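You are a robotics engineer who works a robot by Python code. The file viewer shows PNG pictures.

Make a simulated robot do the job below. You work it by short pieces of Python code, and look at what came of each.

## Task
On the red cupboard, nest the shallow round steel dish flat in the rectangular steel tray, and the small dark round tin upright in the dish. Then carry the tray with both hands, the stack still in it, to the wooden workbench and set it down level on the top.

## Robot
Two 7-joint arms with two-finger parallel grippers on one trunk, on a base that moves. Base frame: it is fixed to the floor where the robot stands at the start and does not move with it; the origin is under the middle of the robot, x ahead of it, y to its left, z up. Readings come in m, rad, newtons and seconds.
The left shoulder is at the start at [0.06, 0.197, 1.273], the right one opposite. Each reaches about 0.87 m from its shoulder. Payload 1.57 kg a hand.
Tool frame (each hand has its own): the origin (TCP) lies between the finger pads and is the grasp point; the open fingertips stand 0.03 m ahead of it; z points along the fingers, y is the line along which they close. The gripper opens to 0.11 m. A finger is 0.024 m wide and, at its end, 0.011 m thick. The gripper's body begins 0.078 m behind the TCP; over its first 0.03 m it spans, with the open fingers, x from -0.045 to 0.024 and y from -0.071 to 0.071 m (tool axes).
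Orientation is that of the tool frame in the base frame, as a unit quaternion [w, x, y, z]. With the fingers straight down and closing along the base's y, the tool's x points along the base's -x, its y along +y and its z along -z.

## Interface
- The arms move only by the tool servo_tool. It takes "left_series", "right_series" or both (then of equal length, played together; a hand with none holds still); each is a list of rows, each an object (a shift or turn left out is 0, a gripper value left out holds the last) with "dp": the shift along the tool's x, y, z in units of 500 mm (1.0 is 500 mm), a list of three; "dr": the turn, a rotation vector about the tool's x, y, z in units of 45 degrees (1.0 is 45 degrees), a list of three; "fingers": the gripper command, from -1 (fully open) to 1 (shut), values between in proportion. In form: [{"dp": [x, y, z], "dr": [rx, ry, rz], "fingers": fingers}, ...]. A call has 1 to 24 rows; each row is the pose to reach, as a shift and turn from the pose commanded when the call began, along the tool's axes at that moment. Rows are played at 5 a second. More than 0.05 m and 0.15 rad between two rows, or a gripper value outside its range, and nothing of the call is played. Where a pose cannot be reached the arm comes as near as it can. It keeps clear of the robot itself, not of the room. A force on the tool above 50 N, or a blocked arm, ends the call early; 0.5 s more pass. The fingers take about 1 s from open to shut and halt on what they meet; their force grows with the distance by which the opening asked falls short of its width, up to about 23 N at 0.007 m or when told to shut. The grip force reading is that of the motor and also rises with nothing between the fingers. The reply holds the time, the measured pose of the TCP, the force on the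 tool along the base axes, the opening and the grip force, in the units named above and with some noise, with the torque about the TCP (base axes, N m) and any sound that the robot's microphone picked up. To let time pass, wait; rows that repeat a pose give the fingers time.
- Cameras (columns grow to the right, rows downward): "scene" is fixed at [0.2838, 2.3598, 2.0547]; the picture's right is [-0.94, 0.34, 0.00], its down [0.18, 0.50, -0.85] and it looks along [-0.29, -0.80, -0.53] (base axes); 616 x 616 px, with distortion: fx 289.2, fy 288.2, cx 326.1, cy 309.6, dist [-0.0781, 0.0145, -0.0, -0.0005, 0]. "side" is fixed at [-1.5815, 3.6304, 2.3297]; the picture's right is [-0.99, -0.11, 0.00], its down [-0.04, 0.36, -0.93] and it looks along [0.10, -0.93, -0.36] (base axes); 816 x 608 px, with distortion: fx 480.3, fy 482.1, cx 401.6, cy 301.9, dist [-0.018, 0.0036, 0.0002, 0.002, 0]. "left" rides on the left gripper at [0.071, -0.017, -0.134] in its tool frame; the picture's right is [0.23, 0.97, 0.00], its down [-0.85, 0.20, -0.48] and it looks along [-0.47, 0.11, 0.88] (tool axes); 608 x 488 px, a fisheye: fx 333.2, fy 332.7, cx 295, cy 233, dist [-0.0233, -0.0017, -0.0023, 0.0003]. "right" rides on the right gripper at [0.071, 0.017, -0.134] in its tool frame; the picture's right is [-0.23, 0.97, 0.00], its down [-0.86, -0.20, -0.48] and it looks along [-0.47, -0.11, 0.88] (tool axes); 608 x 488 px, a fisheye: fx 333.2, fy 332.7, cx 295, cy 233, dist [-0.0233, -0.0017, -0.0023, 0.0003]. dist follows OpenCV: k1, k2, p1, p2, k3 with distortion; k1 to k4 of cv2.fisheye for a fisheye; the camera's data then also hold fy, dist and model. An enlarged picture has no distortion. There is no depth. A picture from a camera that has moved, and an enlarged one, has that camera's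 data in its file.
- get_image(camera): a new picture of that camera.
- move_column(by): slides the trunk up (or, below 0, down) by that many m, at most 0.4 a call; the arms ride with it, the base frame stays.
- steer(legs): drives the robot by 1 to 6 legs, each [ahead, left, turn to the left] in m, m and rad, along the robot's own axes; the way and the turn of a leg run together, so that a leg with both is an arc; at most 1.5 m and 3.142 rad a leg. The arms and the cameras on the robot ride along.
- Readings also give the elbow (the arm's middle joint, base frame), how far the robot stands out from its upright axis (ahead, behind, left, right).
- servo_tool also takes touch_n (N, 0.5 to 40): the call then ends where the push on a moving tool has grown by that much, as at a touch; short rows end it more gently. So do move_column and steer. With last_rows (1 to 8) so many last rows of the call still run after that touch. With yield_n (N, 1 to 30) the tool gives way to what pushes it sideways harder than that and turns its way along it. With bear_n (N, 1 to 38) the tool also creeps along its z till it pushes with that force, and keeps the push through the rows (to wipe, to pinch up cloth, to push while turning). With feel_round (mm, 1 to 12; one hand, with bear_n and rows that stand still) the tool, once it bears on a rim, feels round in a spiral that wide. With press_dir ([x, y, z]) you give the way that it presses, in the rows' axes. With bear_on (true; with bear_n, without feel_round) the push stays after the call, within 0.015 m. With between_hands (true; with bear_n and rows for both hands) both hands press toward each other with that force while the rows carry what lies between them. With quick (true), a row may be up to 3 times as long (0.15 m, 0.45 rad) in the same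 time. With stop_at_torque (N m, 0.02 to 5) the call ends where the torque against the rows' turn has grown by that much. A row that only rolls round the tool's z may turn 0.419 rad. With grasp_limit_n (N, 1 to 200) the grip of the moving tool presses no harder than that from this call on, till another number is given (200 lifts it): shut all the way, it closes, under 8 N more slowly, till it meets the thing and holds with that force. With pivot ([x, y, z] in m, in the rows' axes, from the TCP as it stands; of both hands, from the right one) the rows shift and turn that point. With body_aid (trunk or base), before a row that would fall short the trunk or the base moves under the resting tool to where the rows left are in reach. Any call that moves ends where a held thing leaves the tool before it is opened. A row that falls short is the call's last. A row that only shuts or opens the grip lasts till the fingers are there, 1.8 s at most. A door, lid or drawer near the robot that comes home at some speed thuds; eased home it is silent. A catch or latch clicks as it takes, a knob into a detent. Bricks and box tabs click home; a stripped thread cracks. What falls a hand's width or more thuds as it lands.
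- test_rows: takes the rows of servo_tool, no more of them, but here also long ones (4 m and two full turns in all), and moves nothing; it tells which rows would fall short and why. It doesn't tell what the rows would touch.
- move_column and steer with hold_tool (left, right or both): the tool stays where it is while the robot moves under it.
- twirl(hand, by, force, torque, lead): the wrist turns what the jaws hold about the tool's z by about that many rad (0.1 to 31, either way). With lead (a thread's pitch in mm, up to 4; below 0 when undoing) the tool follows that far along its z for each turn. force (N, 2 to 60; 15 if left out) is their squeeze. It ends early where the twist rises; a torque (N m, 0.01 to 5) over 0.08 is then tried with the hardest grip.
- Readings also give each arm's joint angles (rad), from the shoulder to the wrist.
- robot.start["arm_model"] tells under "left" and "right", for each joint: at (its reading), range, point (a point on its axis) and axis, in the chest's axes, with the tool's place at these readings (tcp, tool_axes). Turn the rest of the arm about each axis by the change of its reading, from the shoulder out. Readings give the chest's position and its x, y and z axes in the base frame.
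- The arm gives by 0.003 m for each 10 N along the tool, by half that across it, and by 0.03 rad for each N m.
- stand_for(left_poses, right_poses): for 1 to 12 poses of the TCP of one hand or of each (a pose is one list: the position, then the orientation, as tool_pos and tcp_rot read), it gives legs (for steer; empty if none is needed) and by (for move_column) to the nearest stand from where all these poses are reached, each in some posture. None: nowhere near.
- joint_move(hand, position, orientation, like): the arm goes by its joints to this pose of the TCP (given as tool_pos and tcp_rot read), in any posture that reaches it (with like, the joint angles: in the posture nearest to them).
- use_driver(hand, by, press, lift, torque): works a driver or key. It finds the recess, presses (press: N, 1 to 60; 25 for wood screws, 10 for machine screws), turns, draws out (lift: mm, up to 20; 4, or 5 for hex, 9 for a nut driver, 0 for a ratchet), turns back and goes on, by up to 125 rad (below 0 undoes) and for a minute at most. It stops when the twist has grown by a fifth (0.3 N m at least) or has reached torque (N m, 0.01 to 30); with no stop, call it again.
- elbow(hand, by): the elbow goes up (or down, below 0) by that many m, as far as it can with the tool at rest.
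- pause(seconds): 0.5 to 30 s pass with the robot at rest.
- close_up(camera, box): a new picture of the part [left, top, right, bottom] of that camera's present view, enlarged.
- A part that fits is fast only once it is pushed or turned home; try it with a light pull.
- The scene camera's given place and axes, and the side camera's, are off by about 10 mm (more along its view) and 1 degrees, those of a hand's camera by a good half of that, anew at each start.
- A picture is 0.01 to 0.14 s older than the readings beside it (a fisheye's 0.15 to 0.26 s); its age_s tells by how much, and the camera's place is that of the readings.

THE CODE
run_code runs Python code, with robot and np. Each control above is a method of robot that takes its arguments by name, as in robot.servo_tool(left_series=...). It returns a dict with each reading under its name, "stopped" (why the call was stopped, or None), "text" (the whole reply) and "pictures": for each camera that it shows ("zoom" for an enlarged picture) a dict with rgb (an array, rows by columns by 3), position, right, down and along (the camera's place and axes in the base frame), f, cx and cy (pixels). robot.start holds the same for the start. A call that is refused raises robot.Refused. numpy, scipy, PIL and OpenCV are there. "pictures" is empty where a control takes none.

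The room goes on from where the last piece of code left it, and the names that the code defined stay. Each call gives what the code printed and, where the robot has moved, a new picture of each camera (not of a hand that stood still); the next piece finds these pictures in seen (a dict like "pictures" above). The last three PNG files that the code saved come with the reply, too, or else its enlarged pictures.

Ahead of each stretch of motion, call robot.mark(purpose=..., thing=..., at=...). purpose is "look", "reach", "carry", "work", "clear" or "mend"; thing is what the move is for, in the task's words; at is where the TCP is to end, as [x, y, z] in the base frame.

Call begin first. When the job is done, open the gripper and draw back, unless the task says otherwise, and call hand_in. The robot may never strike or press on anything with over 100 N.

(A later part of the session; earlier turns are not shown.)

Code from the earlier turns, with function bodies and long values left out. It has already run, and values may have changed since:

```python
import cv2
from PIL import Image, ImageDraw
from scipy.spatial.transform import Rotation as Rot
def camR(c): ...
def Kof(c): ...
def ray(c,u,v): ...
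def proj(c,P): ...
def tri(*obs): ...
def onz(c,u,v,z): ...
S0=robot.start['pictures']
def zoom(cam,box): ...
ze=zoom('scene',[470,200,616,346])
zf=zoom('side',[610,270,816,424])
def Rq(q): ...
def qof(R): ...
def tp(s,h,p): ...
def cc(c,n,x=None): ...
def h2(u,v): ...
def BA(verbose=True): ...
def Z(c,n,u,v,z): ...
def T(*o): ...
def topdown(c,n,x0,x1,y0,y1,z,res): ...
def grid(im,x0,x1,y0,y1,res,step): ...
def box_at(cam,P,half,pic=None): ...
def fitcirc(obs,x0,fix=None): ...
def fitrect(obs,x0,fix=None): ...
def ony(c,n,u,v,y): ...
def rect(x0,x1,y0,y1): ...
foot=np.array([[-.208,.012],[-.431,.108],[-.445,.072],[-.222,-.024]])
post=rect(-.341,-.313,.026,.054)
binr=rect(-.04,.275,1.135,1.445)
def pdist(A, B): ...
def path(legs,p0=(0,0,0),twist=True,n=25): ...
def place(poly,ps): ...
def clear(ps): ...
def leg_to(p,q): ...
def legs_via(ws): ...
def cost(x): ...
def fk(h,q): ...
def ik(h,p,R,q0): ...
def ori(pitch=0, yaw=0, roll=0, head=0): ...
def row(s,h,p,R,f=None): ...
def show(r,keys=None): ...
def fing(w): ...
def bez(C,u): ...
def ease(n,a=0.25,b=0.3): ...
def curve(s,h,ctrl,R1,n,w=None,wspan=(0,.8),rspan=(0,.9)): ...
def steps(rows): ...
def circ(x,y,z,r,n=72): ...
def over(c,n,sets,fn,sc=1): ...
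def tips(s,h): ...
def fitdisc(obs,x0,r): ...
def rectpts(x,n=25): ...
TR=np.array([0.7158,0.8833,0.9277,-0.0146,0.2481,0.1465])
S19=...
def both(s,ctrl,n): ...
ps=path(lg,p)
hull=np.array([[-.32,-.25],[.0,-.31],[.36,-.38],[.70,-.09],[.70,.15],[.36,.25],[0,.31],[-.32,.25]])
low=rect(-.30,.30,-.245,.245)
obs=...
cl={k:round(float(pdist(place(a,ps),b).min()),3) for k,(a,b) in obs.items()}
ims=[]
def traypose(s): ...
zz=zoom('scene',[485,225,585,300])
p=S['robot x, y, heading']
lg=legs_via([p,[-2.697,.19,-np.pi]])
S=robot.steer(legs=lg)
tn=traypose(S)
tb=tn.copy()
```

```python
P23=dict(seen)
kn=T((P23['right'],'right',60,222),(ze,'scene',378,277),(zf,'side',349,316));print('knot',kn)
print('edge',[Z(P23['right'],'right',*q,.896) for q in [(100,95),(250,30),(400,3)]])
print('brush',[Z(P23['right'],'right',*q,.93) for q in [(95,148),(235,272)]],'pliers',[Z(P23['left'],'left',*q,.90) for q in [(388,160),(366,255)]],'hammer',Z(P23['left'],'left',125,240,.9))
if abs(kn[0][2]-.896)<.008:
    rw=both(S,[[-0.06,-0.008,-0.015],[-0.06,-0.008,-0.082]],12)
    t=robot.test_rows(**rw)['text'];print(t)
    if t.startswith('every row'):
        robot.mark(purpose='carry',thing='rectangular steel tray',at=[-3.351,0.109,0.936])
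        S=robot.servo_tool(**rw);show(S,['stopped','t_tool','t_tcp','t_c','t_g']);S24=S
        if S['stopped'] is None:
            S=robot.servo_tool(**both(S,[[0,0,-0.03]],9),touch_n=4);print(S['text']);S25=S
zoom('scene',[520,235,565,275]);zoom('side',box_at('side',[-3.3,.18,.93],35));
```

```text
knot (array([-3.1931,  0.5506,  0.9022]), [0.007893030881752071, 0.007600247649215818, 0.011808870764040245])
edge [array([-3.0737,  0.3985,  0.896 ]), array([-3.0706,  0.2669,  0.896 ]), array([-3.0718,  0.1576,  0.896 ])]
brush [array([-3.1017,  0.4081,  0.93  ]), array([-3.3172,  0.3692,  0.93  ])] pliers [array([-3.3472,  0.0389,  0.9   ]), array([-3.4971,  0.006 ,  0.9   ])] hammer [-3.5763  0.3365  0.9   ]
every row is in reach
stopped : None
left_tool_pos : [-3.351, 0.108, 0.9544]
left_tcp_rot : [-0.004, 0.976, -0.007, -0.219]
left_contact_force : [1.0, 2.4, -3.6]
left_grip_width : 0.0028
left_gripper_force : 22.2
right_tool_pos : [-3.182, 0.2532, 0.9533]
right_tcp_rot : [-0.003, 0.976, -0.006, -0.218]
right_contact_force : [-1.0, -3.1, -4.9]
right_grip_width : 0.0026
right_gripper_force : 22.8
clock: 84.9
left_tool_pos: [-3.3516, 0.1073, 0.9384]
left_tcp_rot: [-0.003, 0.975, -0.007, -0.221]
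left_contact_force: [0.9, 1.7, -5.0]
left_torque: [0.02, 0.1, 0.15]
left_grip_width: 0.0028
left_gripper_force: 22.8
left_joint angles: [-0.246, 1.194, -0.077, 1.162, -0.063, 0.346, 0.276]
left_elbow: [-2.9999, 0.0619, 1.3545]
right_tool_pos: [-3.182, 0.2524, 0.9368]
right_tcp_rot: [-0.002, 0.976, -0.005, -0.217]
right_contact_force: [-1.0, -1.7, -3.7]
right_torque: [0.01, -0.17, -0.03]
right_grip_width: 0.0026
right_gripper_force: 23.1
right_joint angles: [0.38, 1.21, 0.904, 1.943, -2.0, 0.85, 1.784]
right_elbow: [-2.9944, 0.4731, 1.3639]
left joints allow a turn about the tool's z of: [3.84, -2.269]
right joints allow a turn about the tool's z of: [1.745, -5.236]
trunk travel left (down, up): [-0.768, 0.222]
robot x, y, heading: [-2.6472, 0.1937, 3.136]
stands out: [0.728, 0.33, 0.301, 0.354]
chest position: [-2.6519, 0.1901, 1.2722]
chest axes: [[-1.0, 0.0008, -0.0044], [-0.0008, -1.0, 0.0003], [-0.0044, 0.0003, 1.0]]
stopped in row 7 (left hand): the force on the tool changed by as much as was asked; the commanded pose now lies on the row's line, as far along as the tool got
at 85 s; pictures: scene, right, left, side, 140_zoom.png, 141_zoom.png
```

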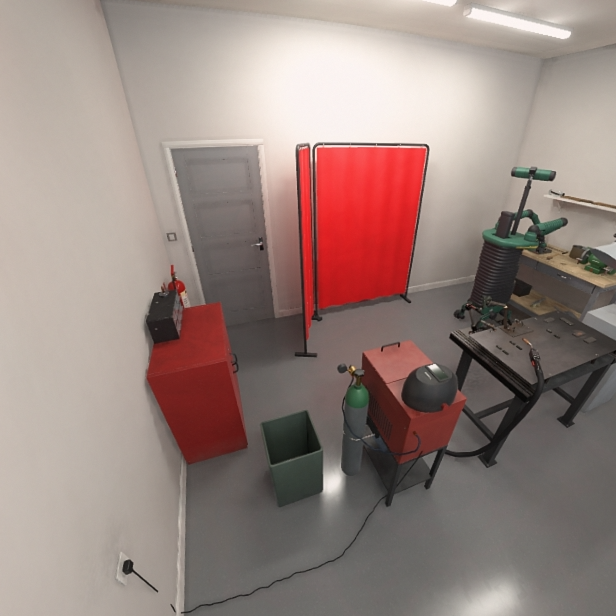

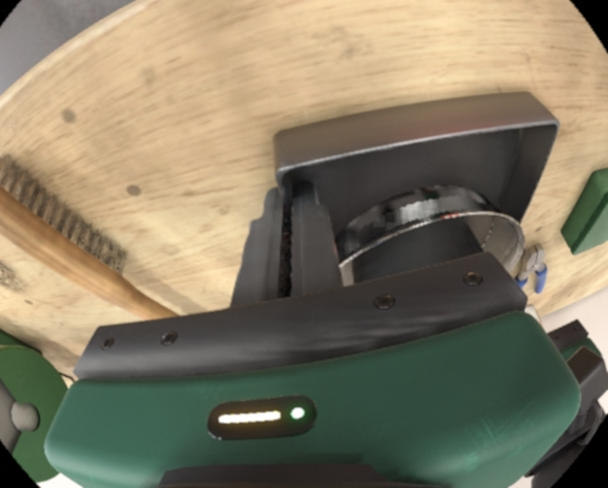

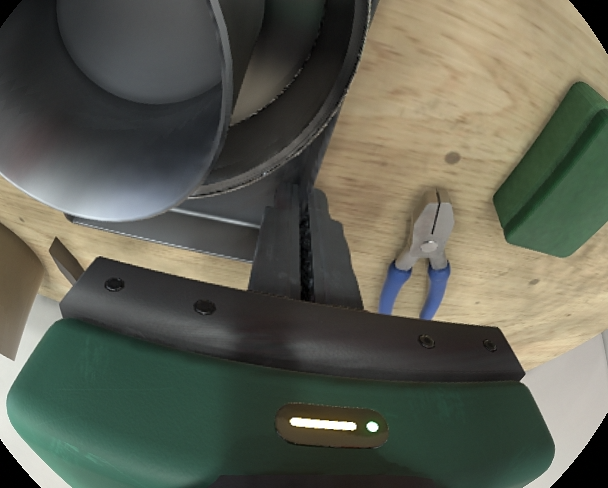

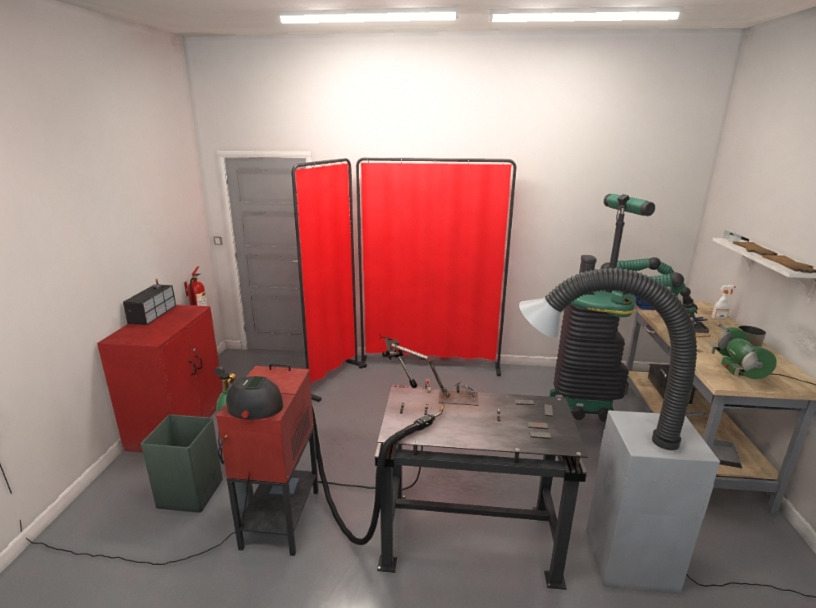

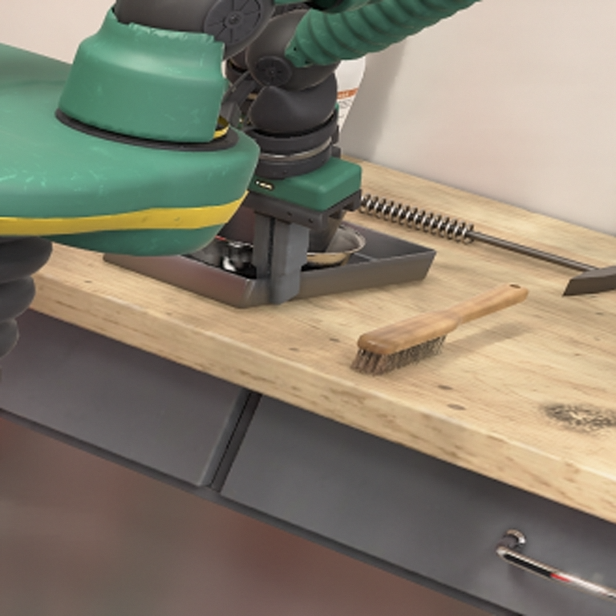

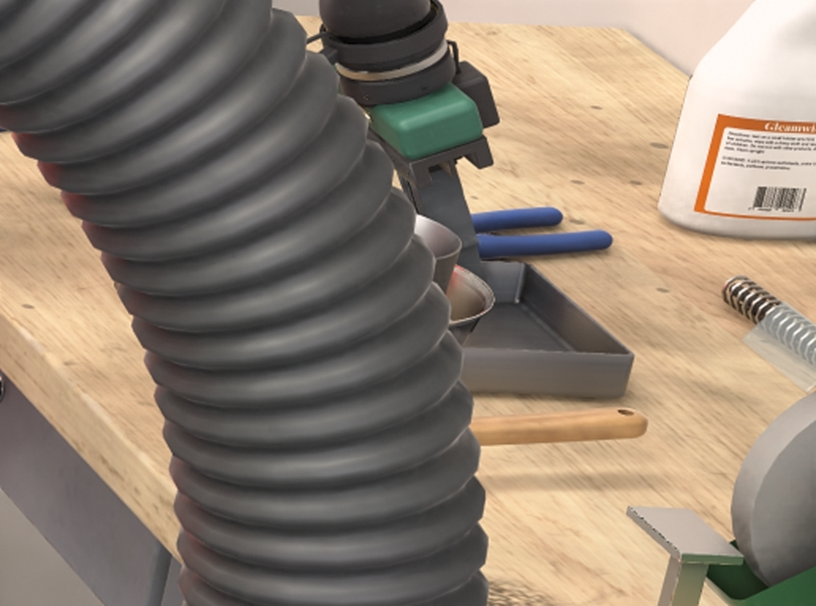

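```python
S=robot.servo_tool(**both(S,[[0,0,-0.0025]],2));show(S,['stopped','t_tool','t_c','t_g']);S26=S
if S['left_contact_force'][2]+S['right_contact_force'][2]>-3.5:
    endL=np.array(S['left_tool_pos'])+[.16,-.10,.20];endR=np.array(S['right_tool_pos'])+[.07,.09,.19]
    robot.mark(purpose='clear',thing='rectangular steel tray',at=endL.tolist())
    S=robot.servo_tool(left_series=[{'fingers':fing(.022)}],right_series=[{'fingers':fing(.022)}]);show(S,['stopped','t_tool','t_c','t_g'])
    pl,pr=np.array(S['left_tool_pos']),np.array(S['right_tool_pos'])
    rl=curve(S,'left',[pl+[0,0,.09],pl+[.02,0,.17],endL],Rq(S['left_tcp_rot']),14,w=.11,wspan=(.45,.95))
    rr=curve(S,'right',[pr+[.005,0,.08],pr+[.02,0,.15],endR],Rq(S['right_tcp_rot']),14,w=.11,wspan=(.45,.95))
    t=robot.test_rows(left_series=rl,right_series=rr)['text'];print(t,steps(rl),steps(rr))
    if t.startswith('every row') and min(S['left_grip_width'],S['right_grip_width'])>.017:
        S=robot.servo_tool(left_series=rl,right_series=rr);print(S['text'])
zoom('scene',[520,230,565,272]);zoom('side',box_at('side',[-3.3,.18,.93],35));
```

```text
stopped : None
left_tool_pos : [-3.351, 0.108, 0.9373]
left_contact_force : [-1.2, 0.0, -2.0]
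left_grip_width : 0.0028
left_gripper_force : 22.7
right_tool_pos : [-3.1834, 0.2518, 0.9365]
right_contact_force : [-1.2, -1.8, 2.1]
right_grip_width : 0.0026
right_gripper_force : 23.5
stopped : None
left_tool_pos : [-3.3508, 0.1084, 0.9368]
left_contact_force : [0.1, 0.2, 1.3]
left_grip_width : 0.0219
left_gripper_force : 0.3
right_tool_pos : [-3.1822, 0.2542, 0.9371]
right_contact_force : [-0.7, -0.6, -0.2]
right_grip_width : 0.0219
right_gripper_force : 0.0
every row is in reach (np.float64(0.028), np.float64(0.0)) (np.float64(0.0215), np.float64(0.0))
clock: 90.8
left_tool_pos: [-3.1924, 0.0078, 1.1357]
left_tcp_rot: [-0.006, 0.975, -0.008, -0.22]
left_contact_force: [0.0, -1.0, 1.1]
left_torque: [0.04, 0.0, -0.03]
left_grip_width: 0.1077
left_gripper_force: 0.0
left_joint angles: [0.0, 0.337, 0.026, 2.033, -0.014, 0.325, 0.019]
left_elbow: [-2.8431, -0.0055, 1.5526]
right_tool_pos: [-3.1108, 0.3373, 1.1228]
right_tcp_rot: [-0.004, 0.975, -0.008, -0.22]
right_contact_force: [-0.1, -0.4, -0.4]
right_torque: [-0.02, -0.01, -0.02]
right_grip_width: 0.1084
right_gripper_force: 0.1
right_joint angles: [1.023, 0.668, 1.421, 2.332, -1.445, 0.75, 1.393]
right_elbow: [-2.8386, 0.5411, 1.5133]
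left joints allow a turn about the tool's z of: [4.014, -3.142]
right joints allow a turn about the tool's z of: [3.491, -4.363]
trunk travel left (down, up): [-0.768, 0.222]
robot x, y, heading: [-2.6472, 0.1937, 3.136]
stands out: [0.569, 0.33, 0.301, 0.422]
chest position: [-2.6488, 0.1905, 1.2716]
chest axes: [[-1.0, 0.0008, -0.0019], [-0.0008, -1.0, 0.0003], [-0.0019, 0.0003, 1.0]]
at 91 s; pictures: scene, right, left, side, 147_zoom.png, 148_zoom.png
```

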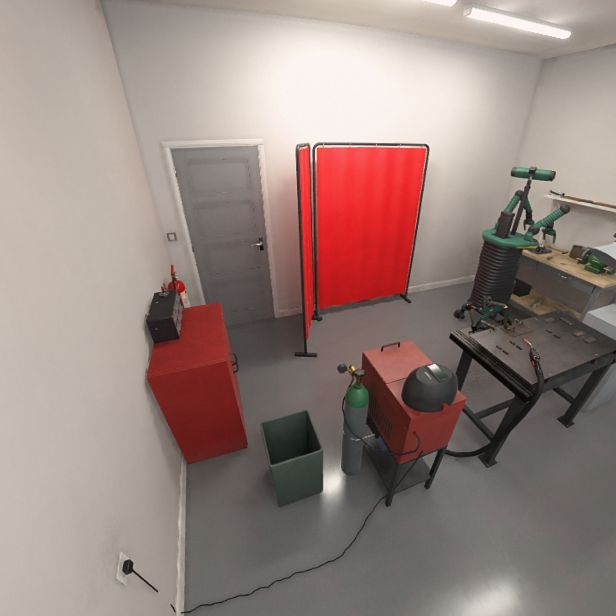

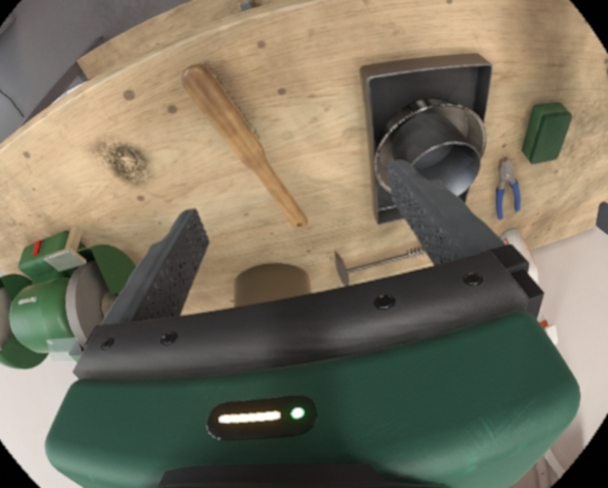

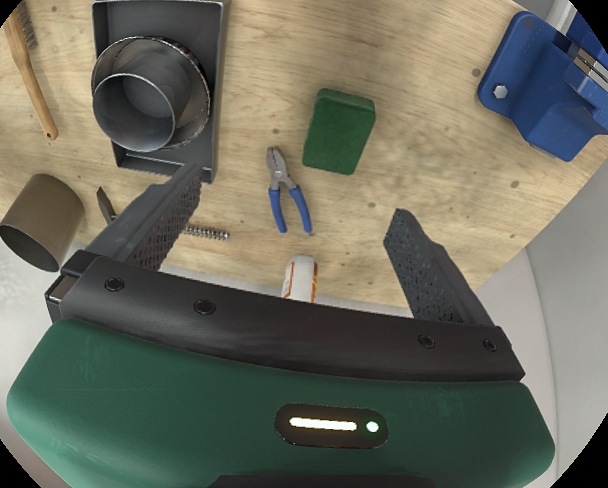

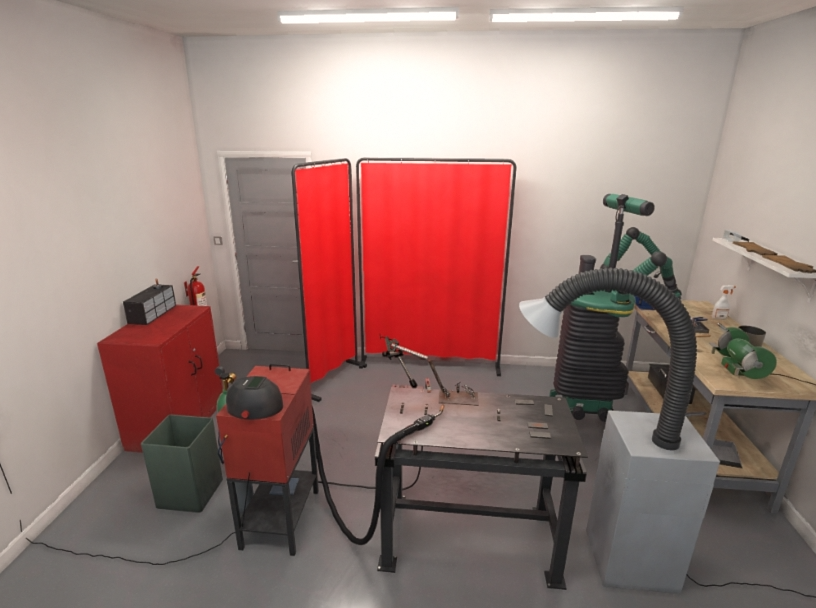

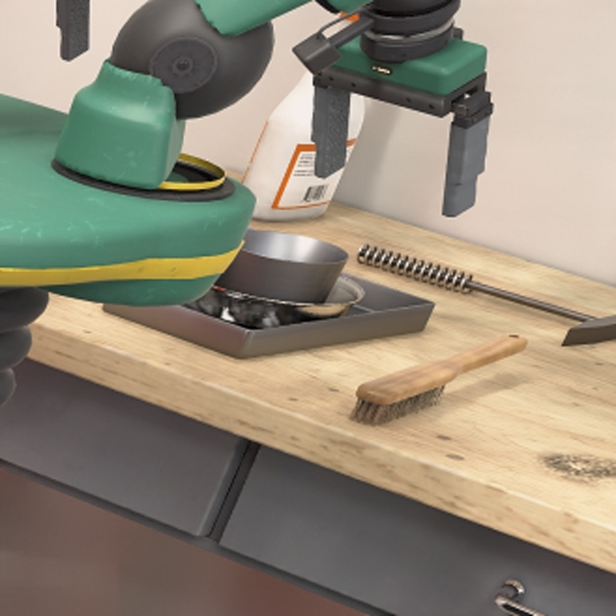

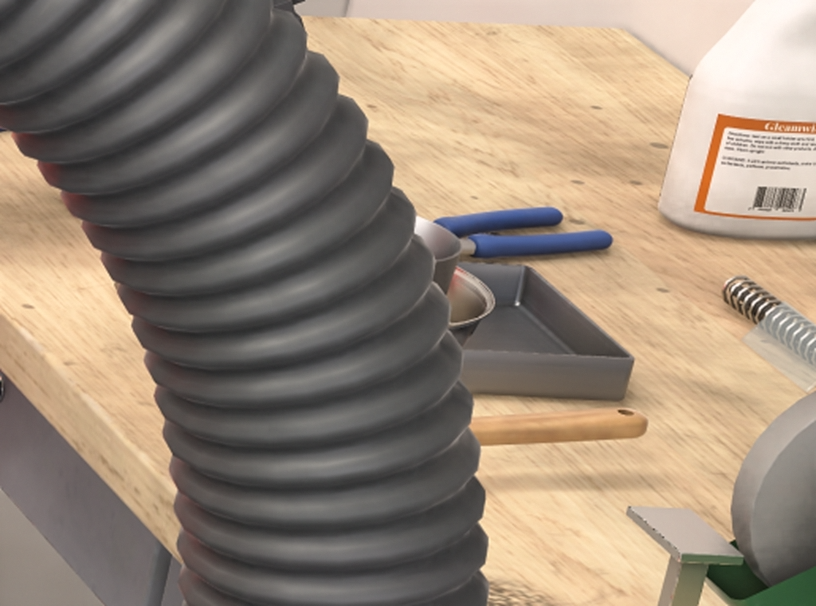

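```python
PF=dict(seen);tn=traypose(S26);print(tn)
vl=zoom('left',[70,0,250,200]);vr=zoom('right',[340,40,520,235])
cx,cy=tn[0]+.011,tn[1]
for c,n,f in((vl,'left','o1.png'),(vr,'right','o2.png')): over(c,n,[rectpts(tn),circ(cx,cy,.942,.0749),circ(cx,cy,.974,.0497)],f)
```

```text
[-3.2782  0.1795  0.9276 -3.1486  0.2481  0.1465]
at 91 s; pictures: o1.png, o2.png
```

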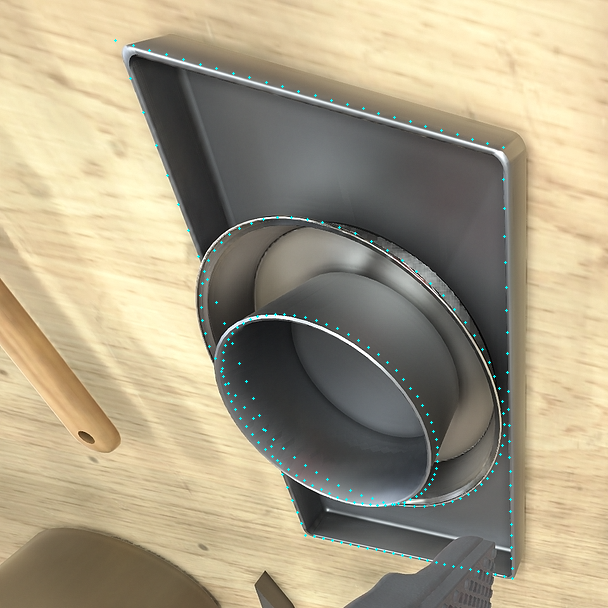

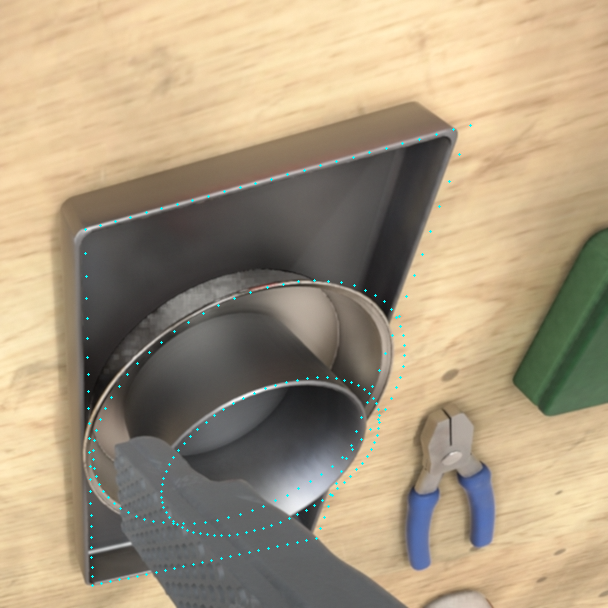

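Request:
hand_in()

```text
Handed in.
```

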